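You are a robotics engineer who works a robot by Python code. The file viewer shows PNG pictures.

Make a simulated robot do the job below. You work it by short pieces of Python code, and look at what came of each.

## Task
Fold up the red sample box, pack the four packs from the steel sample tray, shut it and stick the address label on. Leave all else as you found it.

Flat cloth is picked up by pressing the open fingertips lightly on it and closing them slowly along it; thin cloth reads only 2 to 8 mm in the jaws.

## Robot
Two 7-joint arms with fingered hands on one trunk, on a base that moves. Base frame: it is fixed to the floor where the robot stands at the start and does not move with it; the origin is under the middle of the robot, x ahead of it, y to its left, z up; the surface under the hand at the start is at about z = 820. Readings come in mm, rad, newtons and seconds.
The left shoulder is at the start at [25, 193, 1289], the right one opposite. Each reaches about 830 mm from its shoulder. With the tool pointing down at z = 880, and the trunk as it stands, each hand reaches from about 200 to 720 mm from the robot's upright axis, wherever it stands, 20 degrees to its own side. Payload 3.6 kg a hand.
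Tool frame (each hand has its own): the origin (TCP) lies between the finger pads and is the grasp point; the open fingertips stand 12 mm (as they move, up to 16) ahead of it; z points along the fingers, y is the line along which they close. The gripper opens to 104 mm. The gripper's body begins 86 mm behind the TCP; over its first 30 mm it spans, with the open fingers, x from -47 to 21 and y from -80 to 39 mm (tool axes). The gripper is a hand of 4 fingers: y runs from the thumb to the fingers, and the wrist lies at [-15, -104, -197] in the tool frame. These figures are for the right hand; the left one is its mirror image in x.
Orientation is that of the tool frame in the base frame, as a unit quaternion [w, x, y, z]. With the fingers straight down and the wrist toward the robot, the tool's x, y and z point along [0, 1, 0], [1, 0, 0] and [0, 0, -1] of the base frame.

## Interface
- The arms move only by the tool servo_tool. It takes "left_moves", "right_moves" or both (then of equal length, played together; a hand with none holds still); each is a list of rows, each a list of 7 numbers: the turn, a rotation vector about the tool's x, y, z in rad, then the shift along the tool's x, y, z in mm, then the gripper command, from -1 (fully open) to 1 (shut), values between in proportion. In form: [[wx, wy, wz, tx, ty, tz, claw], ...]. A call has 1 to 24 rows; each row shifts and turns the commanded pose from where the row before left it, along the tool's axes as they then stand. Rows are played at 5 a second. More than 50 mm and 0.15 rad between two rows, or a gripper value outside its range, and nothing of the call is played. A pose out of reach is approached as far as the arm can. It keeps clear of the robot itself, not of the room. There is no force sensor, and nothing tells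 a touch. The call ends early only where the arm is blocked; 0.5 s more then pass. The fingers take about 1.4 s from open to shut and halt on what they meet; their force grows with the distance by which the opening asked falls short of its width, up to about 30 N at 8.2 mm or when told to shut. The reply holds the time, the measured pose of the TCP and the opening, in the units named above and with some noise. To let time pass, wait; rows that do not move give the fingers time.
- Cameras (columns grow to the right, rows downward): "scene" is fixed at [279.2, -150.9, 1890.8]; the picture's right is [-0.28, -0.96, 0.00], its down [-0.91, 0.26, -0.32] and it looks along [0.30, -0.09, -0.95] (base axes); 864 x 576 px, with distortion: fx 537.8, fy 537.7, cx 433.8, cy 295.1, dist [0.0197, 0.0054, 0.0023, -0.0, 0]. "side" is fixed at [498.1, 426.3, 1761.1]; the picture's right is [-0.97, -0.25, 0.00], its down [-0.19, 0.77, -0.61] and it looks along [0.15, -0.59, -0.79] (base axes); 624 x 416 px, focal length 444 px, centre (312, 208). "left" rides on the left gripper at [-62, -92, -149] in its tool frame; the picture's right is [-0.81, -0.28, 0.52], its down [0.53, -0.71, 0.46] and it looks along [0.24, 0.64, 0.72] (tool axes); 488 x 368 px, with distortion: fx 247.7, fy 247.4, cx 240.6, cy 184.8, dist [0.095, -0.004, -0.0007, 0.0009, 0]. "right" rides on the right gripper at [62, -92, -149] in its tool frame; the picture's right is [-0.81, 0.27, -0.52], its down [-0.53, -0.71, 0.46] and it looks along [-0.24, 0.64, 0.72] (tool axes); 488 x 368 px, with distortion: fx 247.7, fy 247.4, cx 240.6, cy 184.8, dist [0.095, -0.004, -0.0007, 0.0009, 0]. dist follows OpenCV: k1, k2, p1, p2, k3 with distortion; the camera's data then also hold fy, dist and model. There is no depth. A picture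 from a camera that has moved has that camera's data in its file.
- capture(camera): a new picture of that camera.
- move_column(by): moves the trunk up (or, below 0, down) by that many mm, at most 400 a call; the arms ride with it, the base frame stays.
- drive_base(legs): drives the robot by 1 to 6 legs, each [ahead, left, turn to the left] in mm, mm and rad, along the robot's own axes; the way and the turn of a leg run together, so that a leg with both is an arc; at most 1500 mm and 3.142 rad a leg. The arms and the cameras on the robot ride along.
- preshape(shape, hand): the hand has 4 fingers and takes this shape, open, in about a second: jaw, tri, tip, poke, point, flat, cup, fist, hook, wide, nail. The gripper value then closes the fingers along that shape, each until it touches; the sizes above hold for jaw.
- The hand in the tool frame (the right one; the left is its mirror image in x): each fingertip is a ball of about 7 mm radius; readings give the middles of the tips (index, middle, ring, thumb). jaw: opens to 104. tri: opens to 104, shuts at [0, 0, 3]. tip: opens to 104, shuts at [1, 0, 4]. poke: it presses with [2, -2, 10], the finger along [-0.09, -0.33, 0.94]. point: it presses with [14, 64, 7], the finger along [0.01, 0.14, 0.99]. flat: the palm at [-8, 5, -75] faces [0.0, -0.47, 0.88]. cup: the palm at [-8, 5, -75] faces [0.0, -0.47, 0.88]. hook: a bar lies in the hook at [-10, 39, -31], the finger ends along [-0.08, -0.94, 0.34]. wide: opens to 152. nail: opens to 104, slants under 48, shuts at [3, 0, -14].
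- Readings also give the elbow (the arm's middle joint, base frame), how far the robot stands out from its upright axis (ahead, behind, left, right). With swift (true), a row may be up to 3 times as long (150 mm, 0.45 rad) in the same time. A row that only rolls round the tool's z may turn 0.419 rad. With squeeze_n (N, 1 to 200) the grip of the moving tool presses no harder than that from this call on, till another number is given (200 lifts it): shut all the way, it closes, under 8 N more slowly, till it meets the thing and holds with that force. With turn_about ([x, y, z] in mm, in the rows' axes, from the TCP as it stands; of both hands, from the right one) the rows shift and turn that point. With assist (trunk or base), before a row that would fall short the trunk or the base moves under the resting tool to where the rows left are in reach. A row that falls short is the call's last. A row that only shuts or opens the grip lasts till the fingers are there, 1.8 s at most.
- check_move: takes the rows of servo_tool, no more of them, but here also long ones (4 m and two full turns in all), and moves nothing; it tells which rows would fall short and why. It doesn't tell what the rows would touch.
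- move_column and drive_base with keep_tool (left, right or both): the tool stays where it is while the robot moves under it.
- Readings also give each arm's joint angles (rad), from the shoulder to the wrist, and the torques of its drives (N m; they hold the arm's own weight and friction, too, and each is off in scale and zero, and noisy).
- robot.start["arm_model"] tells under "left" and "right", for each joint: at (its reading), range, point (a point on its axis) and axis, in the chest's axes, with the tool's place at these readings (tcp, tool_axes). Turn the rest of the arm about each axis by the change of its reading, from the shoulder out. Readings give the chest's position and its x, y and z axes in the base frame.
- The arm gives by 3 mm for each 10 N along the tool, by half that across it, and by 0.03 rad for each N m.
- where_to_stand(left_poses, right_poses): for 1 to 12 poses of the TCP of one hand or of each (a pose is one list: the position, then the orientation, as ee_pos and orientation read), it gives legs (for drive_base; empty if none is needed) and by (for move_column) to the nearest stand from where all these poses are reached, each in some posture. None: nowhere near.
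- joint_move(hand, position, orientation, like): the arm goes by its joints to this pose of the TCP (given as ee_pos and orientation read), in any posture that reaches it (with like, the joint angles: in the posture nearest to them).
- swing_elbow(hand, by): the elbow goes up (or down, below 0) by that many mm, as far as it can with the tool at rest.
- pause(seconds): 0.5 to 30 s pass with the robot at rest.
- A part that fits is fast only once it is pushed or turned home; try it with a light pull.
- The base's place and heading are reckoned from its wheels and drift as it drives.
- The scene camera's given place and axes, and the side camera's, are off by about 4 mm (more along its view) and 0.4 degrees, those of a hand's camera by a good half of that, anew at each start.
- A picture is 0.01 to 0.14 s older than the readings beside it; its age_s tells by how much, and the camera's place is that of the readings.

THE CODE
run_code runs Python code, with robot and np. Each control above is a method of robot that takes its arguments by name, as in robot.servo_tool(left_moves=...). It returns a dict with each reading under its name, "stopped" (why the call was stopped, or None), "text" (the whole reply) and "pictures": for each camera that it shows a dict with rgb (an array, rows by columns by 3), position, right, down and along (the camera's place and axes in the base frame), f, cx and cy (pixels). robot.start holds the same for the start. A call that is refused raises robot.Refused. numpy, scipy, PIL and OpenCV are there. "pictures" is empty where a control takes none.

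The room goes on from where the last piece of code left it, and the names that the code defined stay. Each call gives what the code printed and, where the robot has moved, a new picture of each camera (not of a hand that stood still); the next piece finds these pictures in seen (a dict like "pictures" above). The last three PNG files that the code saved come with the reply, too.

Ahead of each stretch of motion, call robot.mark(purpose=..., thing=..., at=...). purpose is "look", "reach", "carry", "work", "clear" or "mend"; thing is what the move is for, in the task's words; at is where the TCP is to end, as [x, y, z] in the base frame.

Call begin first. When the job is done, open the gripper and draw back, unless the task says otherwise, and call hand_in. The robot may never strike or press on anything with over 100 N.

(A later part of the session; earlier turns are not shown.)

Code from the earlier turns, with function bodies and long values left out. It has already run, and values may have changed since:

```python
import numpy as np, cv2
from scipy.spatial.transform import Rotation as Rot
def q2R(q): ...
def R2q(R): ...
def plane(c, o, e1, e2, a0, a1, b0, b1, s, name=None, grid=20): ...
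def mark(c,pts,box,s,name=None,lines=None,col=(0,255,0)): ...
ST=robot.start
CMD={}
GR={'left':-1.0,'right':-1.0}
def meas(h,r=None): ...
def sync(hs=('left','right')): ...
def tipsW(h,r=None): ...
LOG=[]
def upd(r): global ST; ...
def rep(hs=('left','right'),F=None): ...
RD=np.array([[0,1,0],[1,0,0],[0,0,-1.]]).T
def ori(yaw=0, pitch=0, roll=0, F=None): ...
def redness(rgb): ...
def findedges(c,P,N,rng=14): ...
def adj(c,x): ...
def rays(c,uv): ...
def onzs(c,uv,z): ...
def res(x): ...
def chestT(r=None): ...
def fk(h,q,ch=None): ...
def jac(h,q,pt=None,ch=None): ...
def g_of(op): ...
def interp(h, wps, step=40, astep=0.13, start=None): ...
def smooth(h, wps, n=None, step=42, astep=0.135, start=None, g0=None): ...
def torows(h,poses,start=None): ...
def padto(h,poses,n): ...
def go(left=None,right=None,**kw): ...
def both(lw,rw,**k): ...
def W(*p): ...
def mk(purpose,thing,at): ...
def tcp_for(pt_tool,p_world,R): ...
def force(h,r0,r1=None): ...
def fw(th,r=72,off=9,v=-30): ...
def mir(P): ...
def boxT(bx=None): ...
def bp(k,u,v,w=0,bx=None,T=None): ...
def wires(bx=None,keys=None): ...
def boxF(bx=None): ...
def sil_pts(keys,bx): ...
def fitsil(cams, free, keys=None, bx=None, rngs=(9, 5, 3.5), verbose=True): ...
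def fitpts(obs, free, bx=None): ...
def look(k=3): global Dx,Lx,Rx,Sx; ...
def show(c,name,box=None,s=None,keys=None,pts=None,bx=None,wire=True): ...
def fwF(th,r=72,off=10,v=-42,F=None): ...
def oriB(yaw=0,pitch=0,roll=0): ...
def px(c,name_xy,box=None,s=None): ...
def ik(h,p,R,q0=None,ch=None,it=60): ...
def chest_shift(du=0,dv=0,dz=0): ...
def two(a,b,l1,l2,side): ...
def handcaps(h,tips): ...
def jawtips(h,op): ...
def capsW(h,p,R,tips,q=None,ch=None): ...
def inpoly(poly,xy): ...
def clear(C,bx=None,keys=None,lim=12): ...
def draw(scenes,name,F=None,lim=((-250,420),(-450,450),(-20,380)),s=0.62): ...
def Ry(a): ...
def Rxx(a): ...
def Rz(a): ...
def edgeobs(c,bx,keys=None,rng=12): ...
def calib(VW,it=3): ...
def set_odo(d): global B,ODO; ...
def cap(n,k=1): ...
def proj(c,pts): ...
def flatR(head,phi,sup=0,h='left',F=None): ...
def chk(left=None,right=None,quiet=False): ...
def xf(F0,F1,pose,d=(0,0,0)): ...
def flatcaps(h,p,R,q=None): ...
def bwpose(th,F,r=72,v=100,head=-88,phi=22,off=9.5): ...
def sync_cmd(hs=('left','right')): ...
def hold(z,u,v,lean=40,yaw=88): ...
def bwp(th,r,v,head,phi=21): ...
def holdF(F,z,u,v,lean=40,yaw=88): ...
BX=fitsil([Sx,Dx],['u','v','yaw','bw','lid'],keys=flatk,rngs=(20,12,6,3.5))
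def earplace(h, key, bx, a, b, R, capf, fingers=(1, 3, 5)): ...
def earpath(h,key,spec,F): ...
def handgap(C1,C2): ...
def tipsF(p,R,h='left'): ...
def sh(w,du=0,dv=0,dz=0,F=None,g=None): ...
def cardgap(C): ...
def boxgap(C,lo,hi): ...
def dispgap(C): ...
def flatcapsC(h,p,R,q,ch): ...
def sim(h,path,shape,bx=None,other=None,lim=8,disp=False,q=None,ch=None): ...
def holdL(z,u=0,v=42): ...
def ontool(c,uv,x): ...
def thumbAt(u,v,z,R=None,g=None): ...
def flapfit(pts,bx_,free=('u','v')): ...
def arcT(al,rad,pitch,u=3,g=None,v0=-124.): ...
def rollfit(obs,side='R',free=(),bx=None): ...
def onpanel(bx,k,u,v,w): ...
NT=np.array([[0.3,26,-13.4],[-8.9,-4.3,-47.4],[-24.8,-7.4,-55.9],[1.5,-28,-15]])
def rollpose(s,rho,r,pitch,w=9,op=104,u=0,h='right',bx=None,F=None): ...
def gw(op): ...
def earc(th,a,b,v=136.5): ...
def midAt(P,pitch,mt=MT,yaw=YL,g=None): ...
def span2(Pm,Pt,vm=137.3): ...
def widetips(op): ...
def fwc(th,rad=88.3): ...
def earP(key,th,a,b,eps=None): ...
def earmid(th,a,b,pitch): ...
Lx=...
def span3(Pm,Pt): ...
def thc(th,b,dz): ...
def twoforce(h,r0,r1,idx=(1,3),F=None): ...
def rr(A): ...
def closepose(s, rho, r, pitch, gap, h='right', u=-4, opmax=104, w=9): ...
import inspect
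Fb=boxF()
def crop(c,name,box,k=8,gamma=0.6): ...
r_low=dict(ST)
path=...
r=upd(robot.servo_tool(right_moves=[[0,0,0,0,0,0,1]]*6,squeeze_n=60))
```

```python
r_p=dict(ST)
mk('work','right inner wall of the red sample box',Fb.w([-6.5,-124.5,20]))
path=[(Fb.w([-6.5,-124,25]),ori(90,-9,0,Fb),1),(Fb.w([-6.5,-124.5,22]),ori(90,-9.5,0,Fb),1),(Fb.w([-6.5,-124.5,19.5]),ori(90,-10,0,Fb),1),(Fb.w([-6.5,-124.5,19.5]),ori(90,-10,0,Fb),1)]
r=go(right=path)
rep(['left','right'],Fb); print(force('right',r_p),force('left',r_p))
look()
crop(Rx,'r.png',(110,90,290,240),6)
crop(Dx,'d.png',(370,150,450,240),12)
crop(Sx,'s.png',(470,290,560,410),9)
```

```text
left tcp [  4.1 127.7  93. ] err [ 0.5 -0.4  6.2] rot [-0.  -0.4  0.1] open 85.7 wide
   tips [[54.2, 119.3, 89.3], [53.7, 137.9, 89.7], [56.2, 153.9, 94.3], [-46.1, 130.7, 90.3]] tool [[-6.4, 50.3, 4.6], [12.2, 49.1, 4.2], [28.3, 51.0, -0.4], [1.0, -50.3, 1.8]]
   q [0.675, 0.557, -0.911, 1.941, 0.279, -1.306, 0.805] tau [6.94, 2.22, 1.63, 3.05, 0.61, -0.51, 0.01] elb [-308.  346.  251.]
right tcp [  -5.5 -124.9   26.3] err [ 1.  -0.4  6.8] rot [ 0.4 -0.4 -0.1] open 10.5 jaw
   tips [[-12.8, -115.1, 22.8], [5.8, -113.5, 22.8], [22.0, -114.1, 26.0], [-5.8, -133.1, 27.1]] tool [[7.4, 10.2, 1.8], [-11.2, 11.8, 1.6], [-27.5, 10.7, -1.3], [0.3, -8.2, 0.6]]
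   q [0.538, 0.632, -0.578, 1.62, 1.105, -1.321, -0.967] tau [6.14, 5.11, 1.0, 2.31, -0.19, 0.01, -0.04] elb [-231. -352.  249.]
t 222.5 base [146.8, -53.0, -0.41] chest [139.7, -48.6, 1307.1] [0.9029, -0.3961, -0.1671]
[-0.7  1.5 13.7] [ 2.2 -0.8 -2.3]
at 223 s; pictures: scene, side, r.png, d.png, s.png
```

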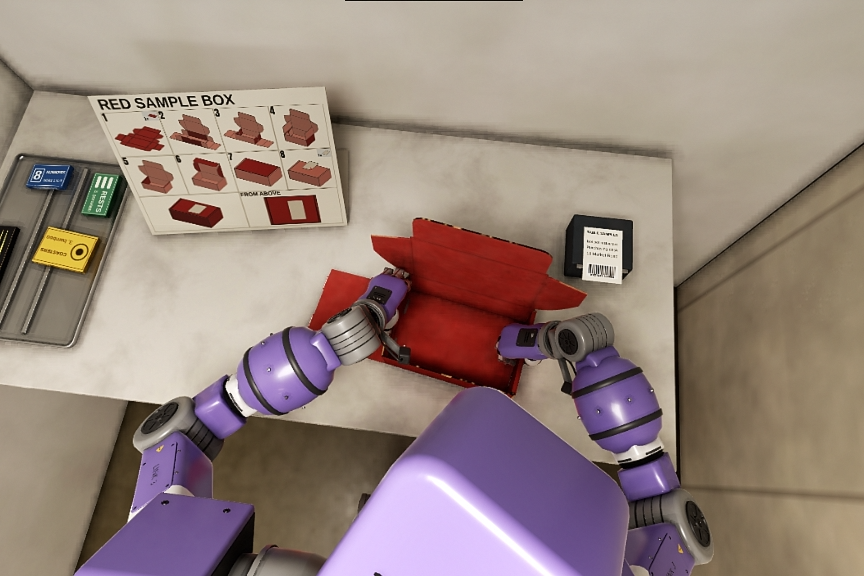

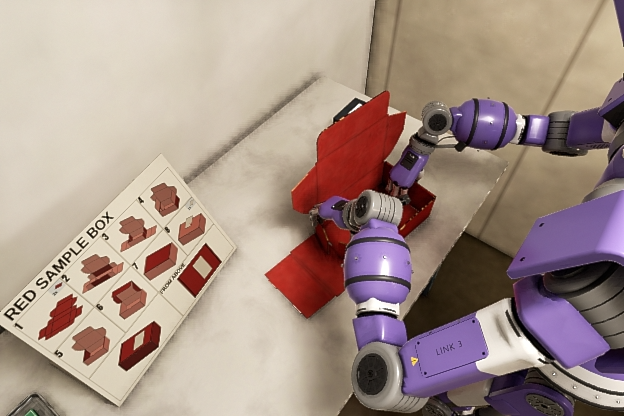

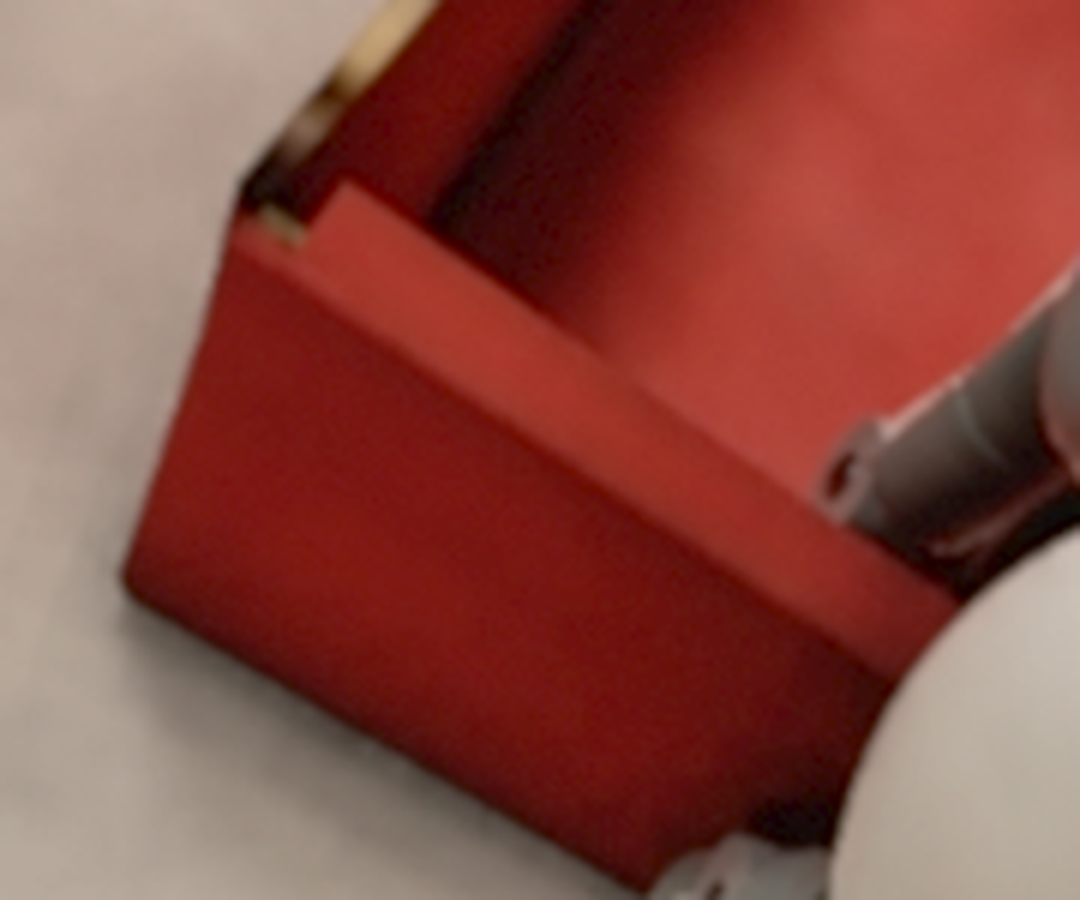

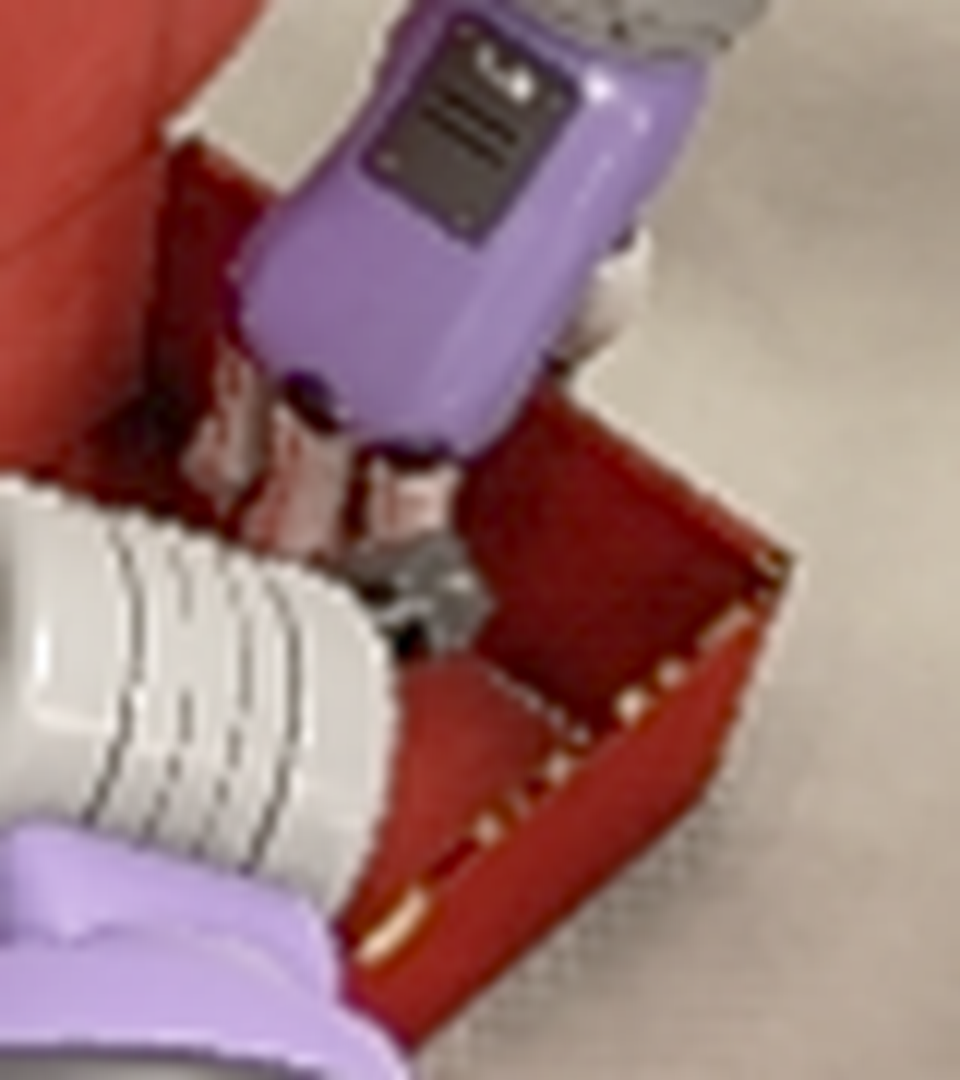

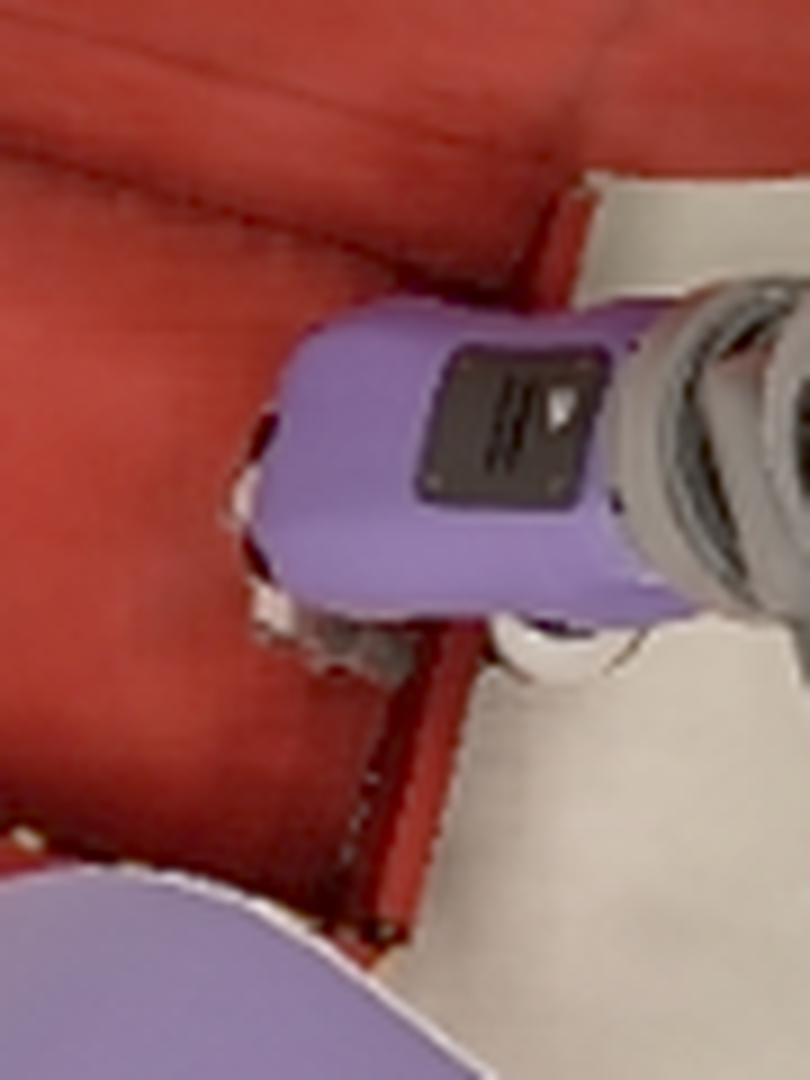

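```python
show(Lx,'l.png',(150,130,400,368),keys=['efL','ebL','base','sL'])
show(Rx,'r.png',(230,0,450,150),keys=['efL','ebL','base'])
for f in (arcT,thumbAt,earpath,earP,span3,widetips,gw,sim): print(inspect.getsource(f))
print(NT)
print(len(LOG))
for r_ in LOG[-75:]:
    if 'left_ee_pos' not in r_: continue
    s=''
    for h in ('left','right'):
        q=r_[h+'_orientation']; Rm=Rot.from_quat([*q[1:],q[0]]).as_matrix()
        e=Rot.from_matrix(Fb.R.T@Rm@RD.T).as_euler('ZXY',degrees=True)
        s+=f"{h[0]} {Fb.l(np.array(r_[h+'_ee_pos'])).round(0)} y{e[0]:.0f} p{-e[2]:.0f} r{e[1]:.0f} {r_[h+'_shape']} {r_[h+'_opening']} | "
    print(r_['time'],s)
```

```text
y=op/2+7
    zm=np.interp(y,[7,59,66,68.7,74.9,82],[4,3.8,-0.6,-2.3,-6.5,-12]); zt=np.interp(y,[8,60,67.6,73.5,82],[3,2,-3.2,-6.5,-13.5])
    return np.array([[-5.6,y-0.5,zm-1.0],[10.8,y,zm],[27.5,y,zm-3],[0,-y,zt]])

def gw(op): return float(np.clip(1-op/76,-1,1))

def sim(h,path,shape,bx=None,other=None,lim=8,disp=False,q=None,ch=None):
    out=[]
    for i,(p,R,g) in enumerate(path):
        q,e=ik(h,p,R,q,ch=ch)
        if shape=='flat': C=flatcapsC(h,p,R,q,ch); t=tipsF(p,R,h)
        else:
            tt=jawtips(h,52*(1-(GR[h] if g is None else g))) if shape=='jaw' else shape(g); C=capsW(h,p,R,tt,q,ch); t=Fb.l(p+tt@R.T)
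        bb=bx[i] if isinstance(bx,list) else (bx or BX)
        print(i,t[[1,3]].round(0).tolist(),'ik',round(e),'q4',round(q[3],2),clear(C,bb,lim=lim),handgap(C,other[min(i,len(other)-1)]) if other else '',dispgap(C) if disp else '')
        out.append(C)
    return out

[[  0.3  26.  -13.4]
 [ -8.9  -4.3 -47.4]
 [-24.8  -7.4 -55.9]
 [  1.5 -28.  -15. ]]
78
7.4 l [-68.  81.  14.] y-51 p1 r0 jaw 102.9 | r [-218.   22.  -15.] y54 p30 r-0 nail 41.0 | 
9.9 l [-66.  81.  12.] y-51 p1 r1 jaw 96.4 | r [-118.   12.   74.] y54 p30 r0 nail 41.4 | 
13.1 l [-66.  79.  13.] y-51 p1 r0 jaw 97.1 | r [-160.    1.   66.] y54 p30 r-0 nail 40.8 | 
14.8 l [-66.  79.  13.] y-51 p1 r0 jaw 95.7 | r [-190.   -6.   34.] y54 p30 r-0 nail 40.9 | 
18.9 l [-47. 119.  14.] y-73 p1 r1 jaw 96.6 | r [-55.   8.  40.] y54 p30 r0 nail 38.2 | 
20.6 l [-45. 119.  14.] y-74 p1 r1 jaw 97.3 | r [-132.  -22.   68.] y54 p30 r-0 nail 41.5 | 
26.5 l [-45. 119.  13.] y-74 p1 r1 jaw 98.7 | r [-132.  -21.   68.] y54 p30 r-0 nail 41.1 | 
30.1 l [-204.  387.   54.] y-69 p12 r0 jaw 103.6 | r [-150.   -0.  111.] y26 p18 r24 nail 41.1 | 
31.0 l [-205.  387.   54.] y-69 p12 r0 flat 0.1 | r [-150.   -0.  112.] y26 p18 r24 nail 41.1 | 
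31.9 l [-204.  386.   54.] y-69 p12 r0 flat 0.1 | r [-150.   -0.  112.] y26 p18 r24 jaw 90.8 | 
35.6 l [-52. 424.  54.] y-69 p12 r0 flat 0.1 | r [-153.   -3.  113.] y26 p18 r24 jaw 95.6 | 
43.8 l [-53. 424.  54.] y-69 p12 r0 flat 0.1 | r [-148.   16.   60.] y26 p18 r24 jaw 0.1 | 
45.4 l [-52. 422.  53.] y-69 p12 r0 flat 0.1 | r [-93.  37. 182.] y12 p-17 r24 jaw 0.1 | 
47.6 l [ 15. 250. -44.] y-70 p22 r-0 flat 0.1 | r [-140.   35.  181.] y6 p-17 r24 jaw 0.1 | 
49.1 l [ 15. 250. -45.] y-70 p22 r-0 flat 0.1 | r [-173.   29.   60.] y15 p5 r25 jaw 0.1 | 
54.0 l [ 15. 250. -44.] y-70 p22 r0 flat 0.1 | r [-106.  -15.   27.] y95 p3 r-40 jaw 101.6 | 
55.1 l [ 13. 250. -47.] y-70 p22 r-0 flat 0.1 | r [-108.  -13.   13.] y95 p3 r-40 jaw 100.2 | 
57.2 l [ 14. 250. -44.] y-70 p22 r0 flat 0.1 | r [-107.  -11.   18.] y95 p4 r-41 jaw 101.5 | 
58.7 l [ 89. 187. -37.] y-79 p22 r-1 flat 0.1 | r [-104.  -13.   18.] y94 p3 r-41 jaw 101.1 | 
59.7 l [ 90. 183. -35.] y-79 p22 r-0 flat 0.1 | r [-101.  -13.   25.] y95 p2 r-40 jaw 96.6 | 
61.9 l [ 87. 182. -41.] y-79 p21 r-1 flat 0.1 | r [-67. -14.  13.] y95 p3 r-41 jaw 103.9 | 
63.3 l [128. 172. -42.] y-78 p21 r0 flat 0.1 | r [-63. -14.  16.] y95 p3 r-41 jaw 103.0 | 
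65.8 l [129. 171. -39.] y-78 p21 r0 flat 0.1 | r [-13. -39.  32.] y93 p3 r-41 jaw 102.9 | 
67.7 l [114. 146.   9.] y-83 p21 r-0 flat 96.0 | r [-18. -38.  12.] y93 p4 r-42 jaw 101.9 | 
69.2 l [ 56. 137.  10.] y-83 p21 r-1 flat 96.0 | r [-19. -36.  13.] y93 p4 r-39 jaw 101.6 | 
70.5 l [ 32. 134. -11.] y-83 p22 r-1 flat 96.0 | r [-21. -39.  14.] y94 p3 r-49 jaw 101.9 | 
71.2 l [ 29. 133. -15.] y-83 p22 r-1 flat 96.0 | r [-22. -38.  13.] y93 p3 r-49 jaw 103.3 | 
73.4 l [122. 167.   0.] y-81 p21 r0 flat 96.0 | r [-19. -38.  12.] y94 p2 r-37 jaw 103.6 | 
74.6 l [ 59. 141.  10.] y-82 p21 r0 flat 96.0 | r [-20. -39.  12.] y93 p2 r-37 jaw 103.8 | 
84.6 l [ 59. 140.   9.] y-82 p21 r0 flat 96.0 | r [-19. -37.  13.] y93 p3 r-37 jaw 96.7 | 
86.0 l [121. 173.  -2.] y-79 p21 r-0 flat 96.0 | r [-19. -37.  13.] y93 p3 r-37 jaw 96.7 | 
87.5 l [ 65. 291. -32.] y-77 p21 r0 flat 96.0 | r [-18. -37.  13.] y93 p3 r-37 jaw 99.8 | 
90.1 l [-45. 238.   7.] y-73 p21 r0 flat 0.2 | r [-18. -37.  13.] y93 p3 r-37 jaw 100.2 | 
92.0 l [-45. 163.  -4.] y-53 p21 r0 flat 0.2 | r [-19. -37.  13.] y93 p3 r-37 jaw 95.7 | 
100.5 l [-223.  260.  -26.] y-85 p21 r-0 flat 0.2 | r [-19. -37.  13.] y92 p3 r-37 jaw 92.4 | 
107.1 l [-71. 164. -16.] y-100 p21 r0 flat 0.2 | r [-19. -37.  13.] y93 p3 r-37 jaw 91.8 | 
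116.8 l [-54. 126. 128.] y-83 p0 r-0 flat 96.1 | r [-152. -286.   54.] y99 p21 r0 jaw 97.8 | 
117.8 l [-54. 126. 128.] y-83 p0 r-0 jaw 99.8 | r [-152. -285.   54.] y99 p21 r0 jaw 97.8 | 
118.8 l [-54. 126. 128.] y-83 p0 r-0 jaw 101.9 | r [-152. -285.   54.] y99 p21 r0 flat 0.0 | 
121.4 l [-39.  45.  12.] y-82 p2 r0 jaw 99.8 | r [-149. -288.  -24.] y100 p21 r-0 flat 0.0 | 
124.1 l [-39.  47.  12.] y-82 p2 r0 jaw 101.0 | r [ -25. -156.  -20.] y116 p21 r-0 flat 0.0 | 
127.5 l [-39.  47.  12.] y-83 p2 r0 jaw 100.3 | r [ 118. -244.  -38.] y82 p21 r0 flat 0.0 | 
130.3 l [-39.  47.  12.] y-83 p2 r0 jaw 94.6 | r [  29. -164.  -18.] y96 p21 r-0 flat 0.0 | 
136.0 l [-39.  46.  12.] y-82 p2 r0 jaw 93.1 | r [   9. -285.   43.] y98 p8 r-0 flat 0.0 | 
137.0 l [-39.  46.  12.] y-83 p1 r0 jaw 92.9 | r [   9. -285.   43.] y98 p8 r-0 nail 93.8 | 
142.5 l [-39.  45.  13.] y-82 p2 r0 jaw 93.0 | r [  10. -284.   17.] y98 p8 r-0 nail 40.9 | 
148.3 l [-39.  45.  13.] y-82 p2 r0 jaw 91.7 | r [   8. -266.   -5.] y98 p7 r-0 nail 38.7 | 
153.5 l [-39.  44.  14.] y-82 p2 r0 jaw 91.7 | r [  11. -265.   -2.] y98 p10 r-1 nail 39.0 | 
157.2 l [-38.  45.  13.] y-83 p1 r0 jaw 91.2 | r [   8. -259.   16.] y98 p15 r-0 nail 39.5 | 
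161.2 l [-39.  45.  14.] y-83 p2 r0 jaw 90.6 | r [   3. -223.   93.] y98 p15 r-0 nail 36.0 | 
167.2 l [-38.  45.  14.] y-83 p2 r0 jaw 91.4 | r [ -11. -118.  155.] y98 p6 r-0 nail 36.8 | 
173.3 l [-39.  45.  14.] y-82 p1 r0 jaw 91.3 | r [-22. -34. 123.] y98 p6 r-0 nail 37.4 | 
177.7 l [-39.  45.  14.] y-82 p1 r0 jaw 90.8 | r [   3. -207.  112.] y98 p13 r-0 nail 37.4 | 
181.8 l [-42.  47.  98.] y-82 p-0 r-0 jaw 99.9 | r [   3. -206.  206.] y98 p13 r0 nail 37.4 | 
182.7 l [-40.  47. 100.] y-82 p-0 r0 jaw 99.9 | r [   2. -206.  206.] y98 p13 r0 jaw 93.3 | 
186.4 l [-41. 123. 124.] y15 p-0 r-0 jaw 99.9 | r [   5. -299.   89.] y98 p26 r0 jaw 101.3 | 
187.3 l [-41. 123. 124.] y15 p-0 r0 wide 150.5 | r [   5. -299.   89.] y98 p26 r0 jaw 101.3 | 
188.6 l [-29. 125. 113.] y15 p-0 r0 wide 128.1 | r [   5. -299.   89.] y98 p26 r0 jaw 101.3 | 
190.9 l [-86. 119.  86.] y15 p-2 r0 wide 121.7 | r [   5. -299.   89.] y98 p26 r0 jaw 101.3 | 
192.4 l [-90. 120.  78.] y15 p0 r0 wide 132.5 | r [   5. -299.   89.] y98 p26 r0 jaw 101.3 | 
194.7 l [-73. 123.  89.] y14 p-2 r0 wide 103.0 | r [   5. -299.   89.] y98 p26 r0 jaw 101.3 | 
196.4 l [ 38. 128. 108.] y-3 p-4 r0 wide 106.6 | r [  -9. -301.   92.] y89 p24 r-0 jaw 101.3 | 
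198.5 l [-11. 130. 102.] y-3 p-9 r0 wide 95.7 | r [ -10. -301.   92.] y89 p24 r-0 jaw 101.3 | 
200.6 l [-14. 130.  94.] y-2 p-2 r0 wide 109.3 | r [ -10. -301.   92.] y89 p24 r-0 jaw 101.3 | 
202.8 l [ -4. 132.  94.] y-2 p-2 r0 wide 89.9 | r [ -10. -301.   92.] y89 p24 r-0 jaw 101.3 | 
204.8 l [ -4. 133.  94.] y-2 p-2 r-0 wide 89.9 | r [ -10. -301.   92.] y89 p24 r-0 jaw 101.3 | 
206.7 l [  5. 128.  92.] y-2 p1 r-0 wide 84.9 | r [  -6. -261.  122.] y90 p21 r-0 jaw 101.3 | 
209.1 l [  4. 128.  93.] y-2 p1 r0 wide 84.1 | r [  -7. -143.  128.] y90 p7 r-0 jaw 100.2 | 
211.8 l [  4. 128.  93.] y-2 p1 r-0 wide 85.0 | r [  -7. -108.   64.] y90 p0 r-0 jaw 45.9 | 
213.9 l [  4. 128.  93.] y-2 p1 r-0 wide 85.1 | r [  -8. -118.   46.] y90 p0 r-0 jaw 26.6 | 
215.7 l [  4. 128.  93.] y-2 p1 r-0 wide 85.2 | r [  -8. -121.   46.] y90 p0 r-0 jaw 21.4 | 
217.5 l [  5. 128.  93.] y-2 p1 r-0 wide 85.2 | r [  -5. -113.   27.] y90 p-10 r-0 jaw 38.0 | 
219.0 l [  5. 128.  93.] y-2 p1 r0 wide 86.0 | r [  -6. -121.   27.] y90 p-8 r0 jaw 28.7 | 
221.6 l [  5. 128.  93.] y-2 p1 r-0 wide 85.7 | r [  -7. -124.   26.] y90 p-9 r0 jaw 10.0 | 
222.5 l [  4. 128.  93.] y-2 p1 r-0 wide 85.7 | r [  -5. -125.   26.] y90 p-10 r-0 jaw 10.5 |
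at 223 s; pictures: l.png, r.png
```

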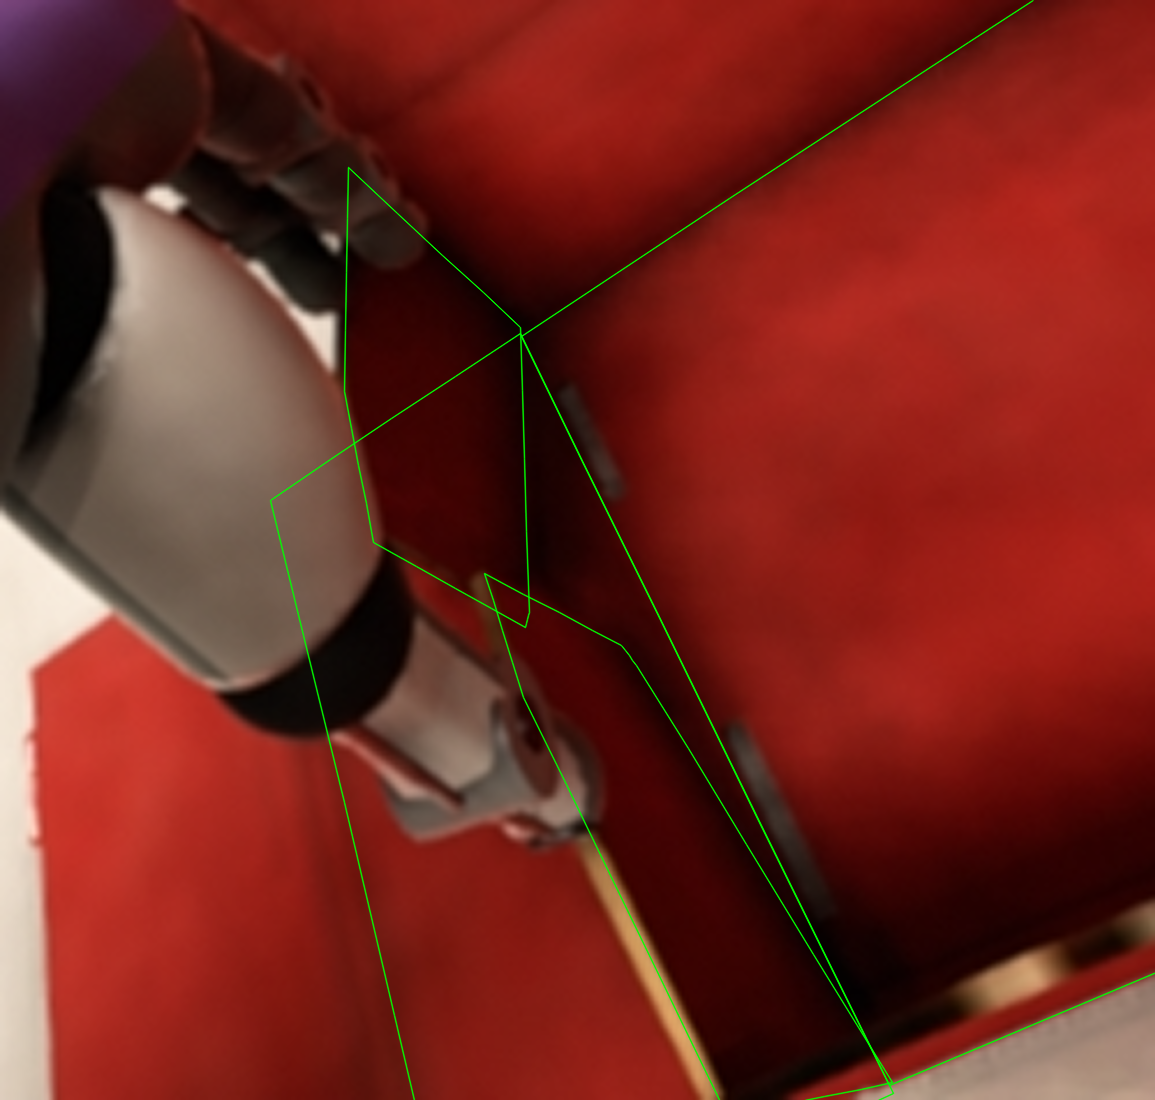

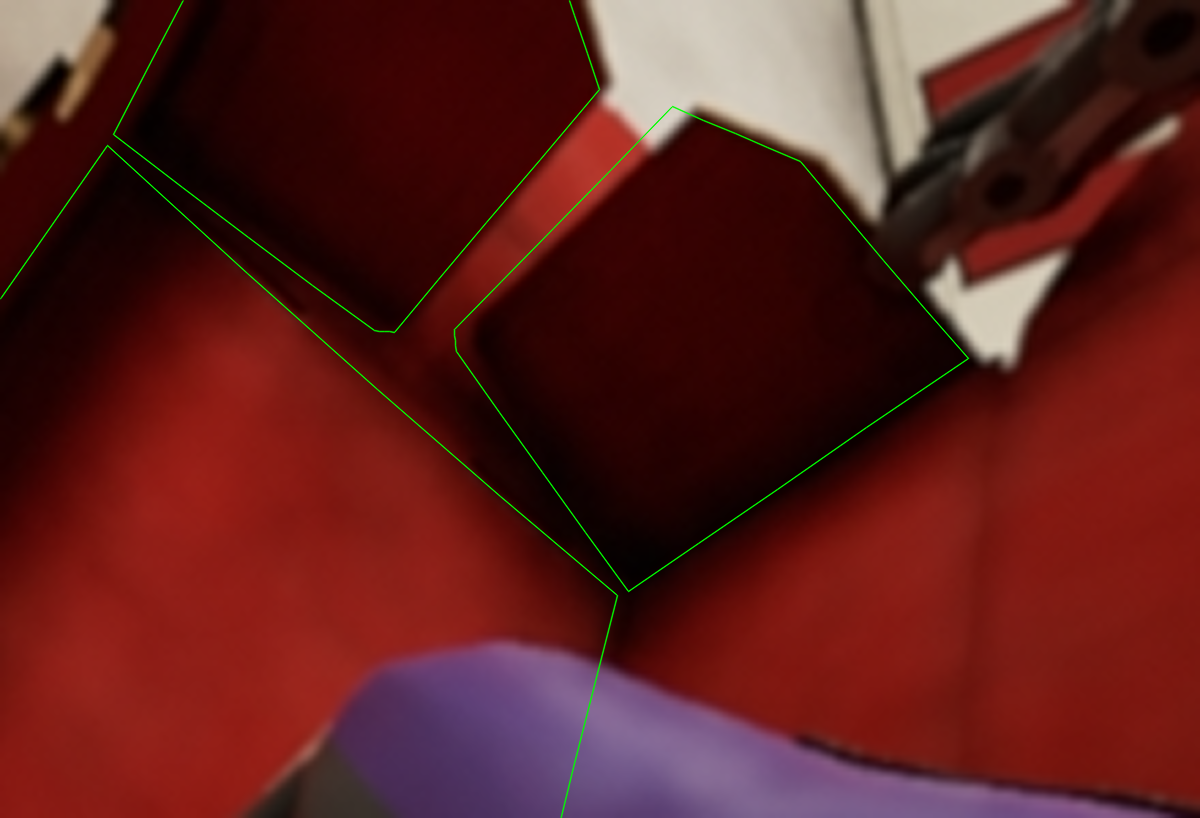

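```python
print(Fb.l(CMD['left'][0]),GR['left'])
R=ori(0,0,0,Fb)
mk('reach','left ears of the red sample box',Fb.w([0,172,62]))
path=smooth('left',[(Fb.w([3.5,129,102]),R,GR['left']),(Fb.w([1,160,108]),R,gw(46))],n=5)
r=go(left=path)
rep(['left','right'],Fb)
look()
show(Lx,'l.png',(120,100,400,368),keys=['efL','ebL','base','sL','bw','fw'])
show(Rx,'r.png',(110,0,450,240),keys=['efL','ebL','base','fw','bw','sR','tR'])
show(Sx,'s.png',(300,200,620,450))
```

```text
[  3.555 128.11   86.825] -0.13716509773060204
left tcp [  1.1 159.5 106.6] err [ 0.1 -0.5 -1.4] rot [-0.2 -0.1  0. ] open 46.1 wide
   tips [[31.1, 153.2, 102.2], [30.8, 170.8, 102.2], [31.3, 187.2, 106.4], [-28.4, 159.5, 103.6]] tool [[-6.3, 30.0, 4.5], [11.3, 29.7, 4.4], [27.7, 30.2, 0.2], [0.0, -29.5, 2.9]]
   q [0.67, 0.628, -0.848, 1.988, 0.347, -1.333, 0.798] tau [11.79, 2.25, 5.0, 5.66, -0.49, 0.41, 0.05] elb [-321.  366.  260.]
right tcp [  -5.7 -124.3   25.6] err [0.8 0.2 6.1] rot [ 0.5 -0.1  0.3] open 10.6 jaw
   tips [[-6.4, -115.7, 22.1], [5.1, -113.0, 20.9], [21.9, -113.5, 24.8], [-6.0, -132.3, 26.2]] tool [[0.6, 9.1, 2.0], [-10.9, 11.9, 2.8], [-27.7, 10.7, -0.9], [0.3, -8.0, 0.7]]
   q [0.538, 0.634, -0.579, 1.623, 1.108, -1.325, -0.969] tau [8.61, 5.06, 2.47, 2.05, -0.66, 0.78, -0.07] elb [-231. -352.  249.]
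t 224.5 base [146.8, -53.0, -0.41] chest [140.1, -48.7, 1306.8] [0.9027, -0.396, -0.1683]
at 225 s; pictures: scene, left, side, l.png, r.png, s.png
```

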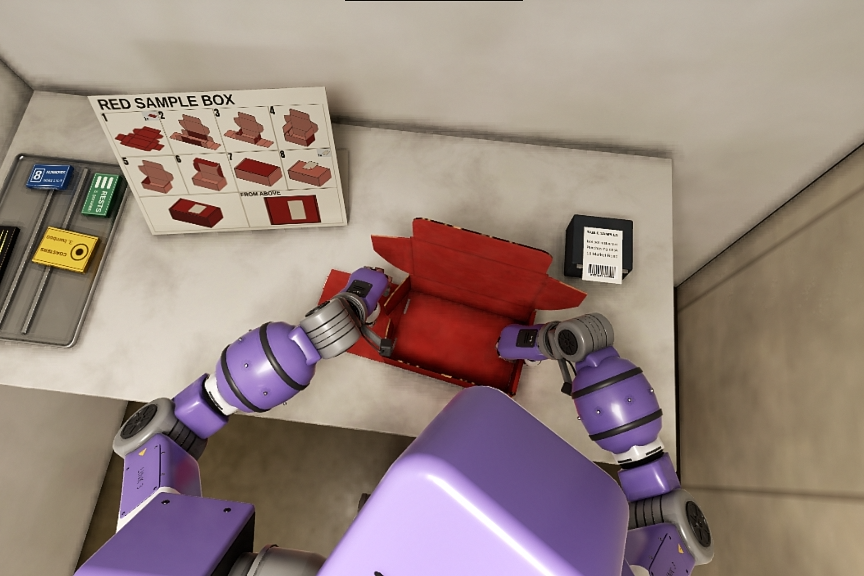

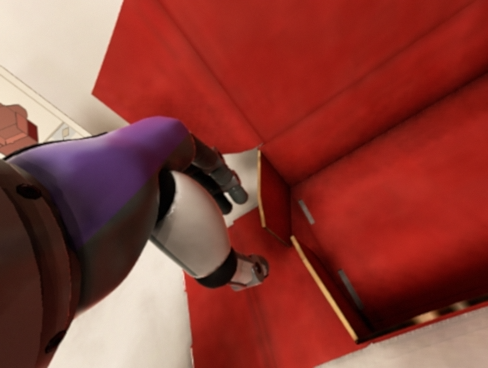

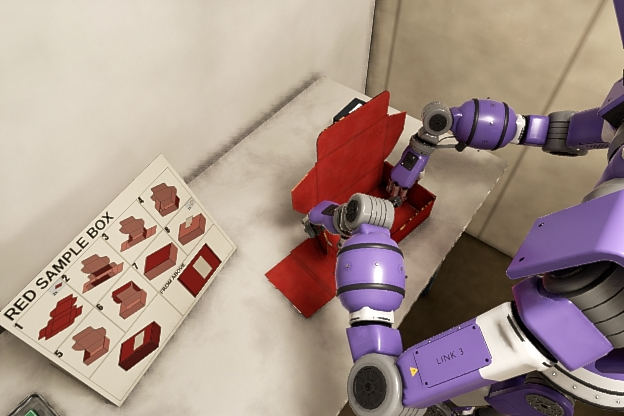

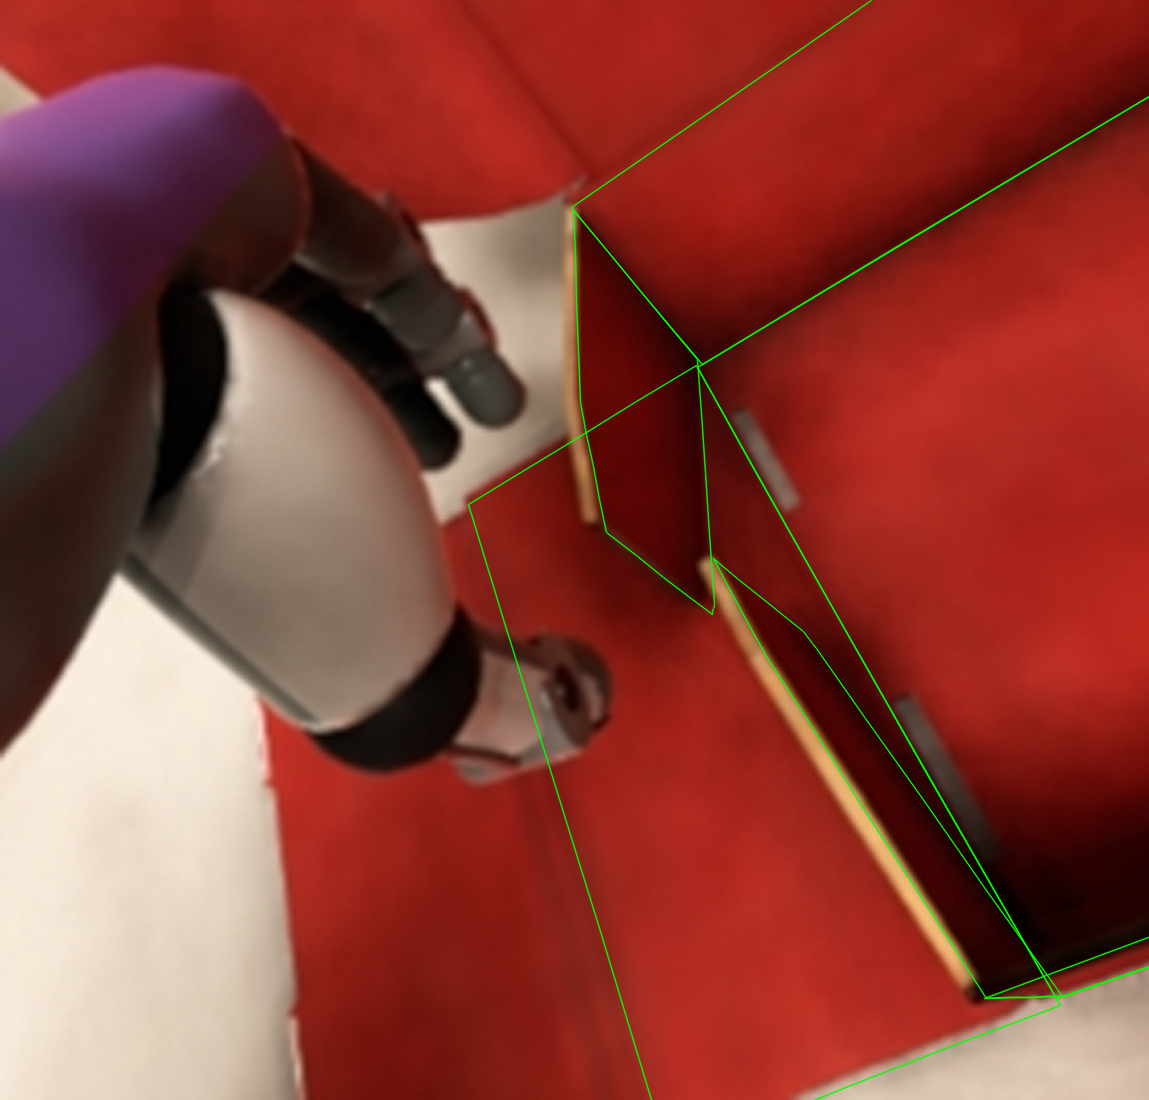

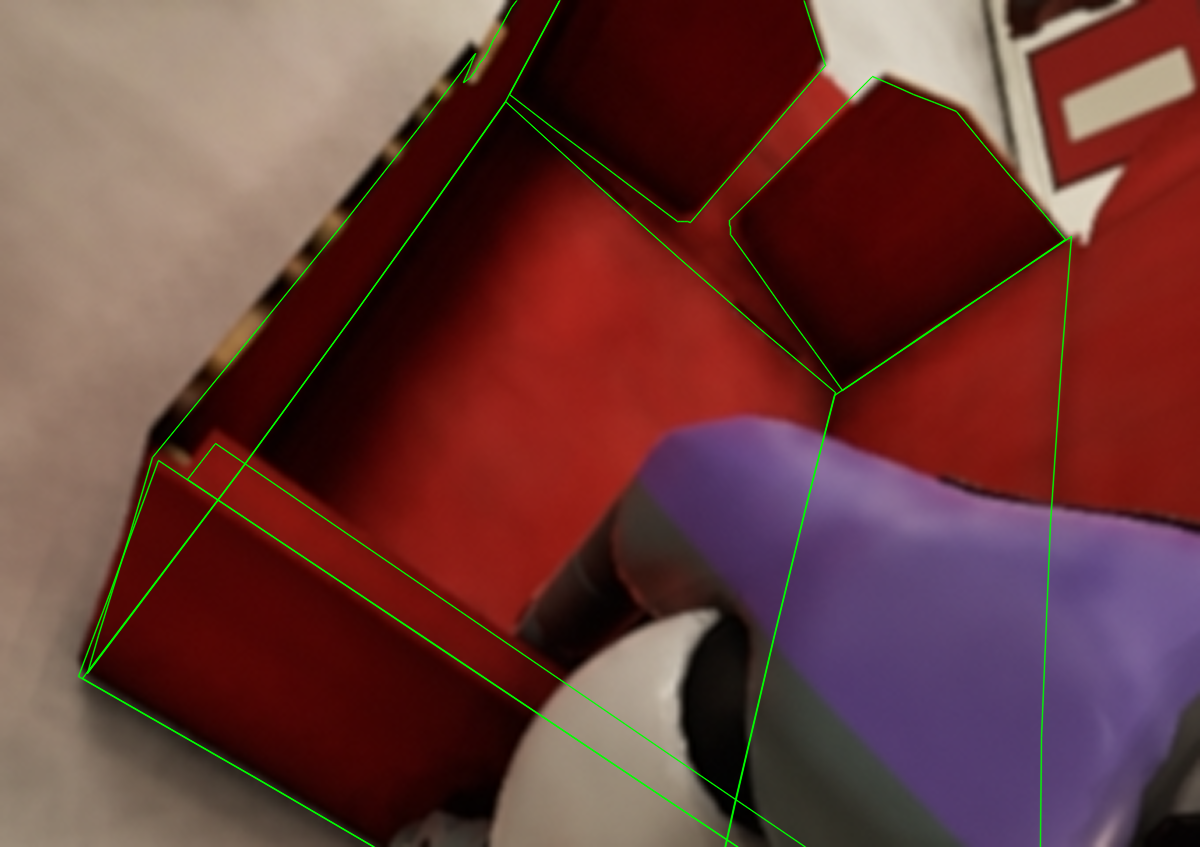

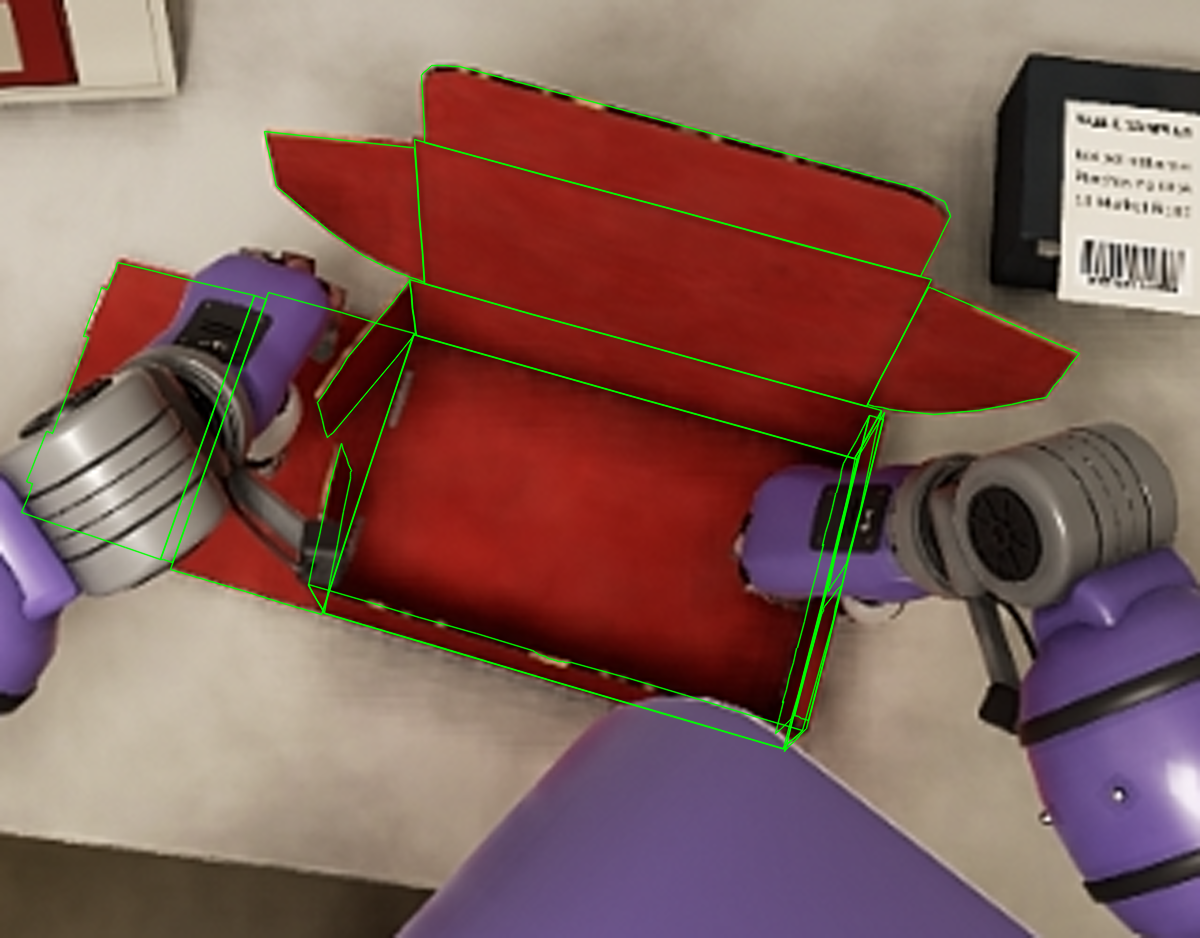

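```python
R=ori(0,0,0,Fb)
mk('work','left ears of the red sample box',Fb.w([1.5,88,74]))
wps=[(Fb.w([1,170,92]),R,gw(46)),(Fb.w([1,165,76]),R,gw(46)),(Fb.w([1,140,74]),R,gw(46)),(Fb.w([1,116,74]),R,gw(54)),(Fb.w([1.2,100,74]),R,gw(72)),(Fb.w([1.5,88,74]),R,gw(90))]
path=smooth('left',wps,n=11)
path+=[path[-1]]
chk(left=path)
r=go(left=path)
rep(['left','right'],Fb)
look()
BX.update(ebL=158,efL=153)
show(Lx,'l.png',(120,100,400,368),keys=['efL','ebL','base','sL','bw','fw'])
show(Rx,'r.png',(110,0,450,240),keys=['efL','ebL','base','fw','bw','sR','tR'])
```

```text
every row is in reach
left tcp [ 3.2 89.8 73. ] err [ 1.7  1.8 -1. ] rot [-0.2 -0.1  0. ] open 93.8 wide
   tips [[58.8, 83.4, 69.5], [53.9, 100.8, 69.1], [55.2, 118.5, 73.2], [-51.1, 89.1, 70.7]] tool [[-6.4, 55.6, 3.7], [11.0, 50.7, 4.0], [28.7, 52.0, -0.2], [-0.7, -54.3, 2.2]]
   q [0.653, 0.433, -0.949, 1.88, 0.169, -1.354, 0.862] tau [11.27, 0.21, 4.34, 6.66, -0.14, 0.37, 0.1] elb [-303.  308.  231.]
right tcp [  -4.1 -122.3   25.2] err [2.4 2.2 5.7] rot [ 0.4 -0.3  0. ] open 10.0 jaw
   tips [[-12.7, -112.9, 22.2], [6.3, -112.8, 20.6], [23.6, -111.6, 24.4], [-6.5, -130.3, 25.8]] tool [[8.6, 9.8, 1.3], [-10.4, 10.2, 3.0], [-27.7, 10.7, -0.9], [2.4, -8.0, 0.7]]
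   q [0.539, 0.63, -0.579, 1.618, 1.105, -1.321, -0.967] tau [7.1, 5.16, 1.81, 1.78, -0.31, 0.0, -0.13] elb [-231. -355.  246.]
t 227.4 base [146.8, -53.0, -0.41] chest [141.8, -49.2, 1306.6] [0.9027, -0.396, -0.1683]
at 229 s; pictures: scene, left, side, l.png, r.png
```

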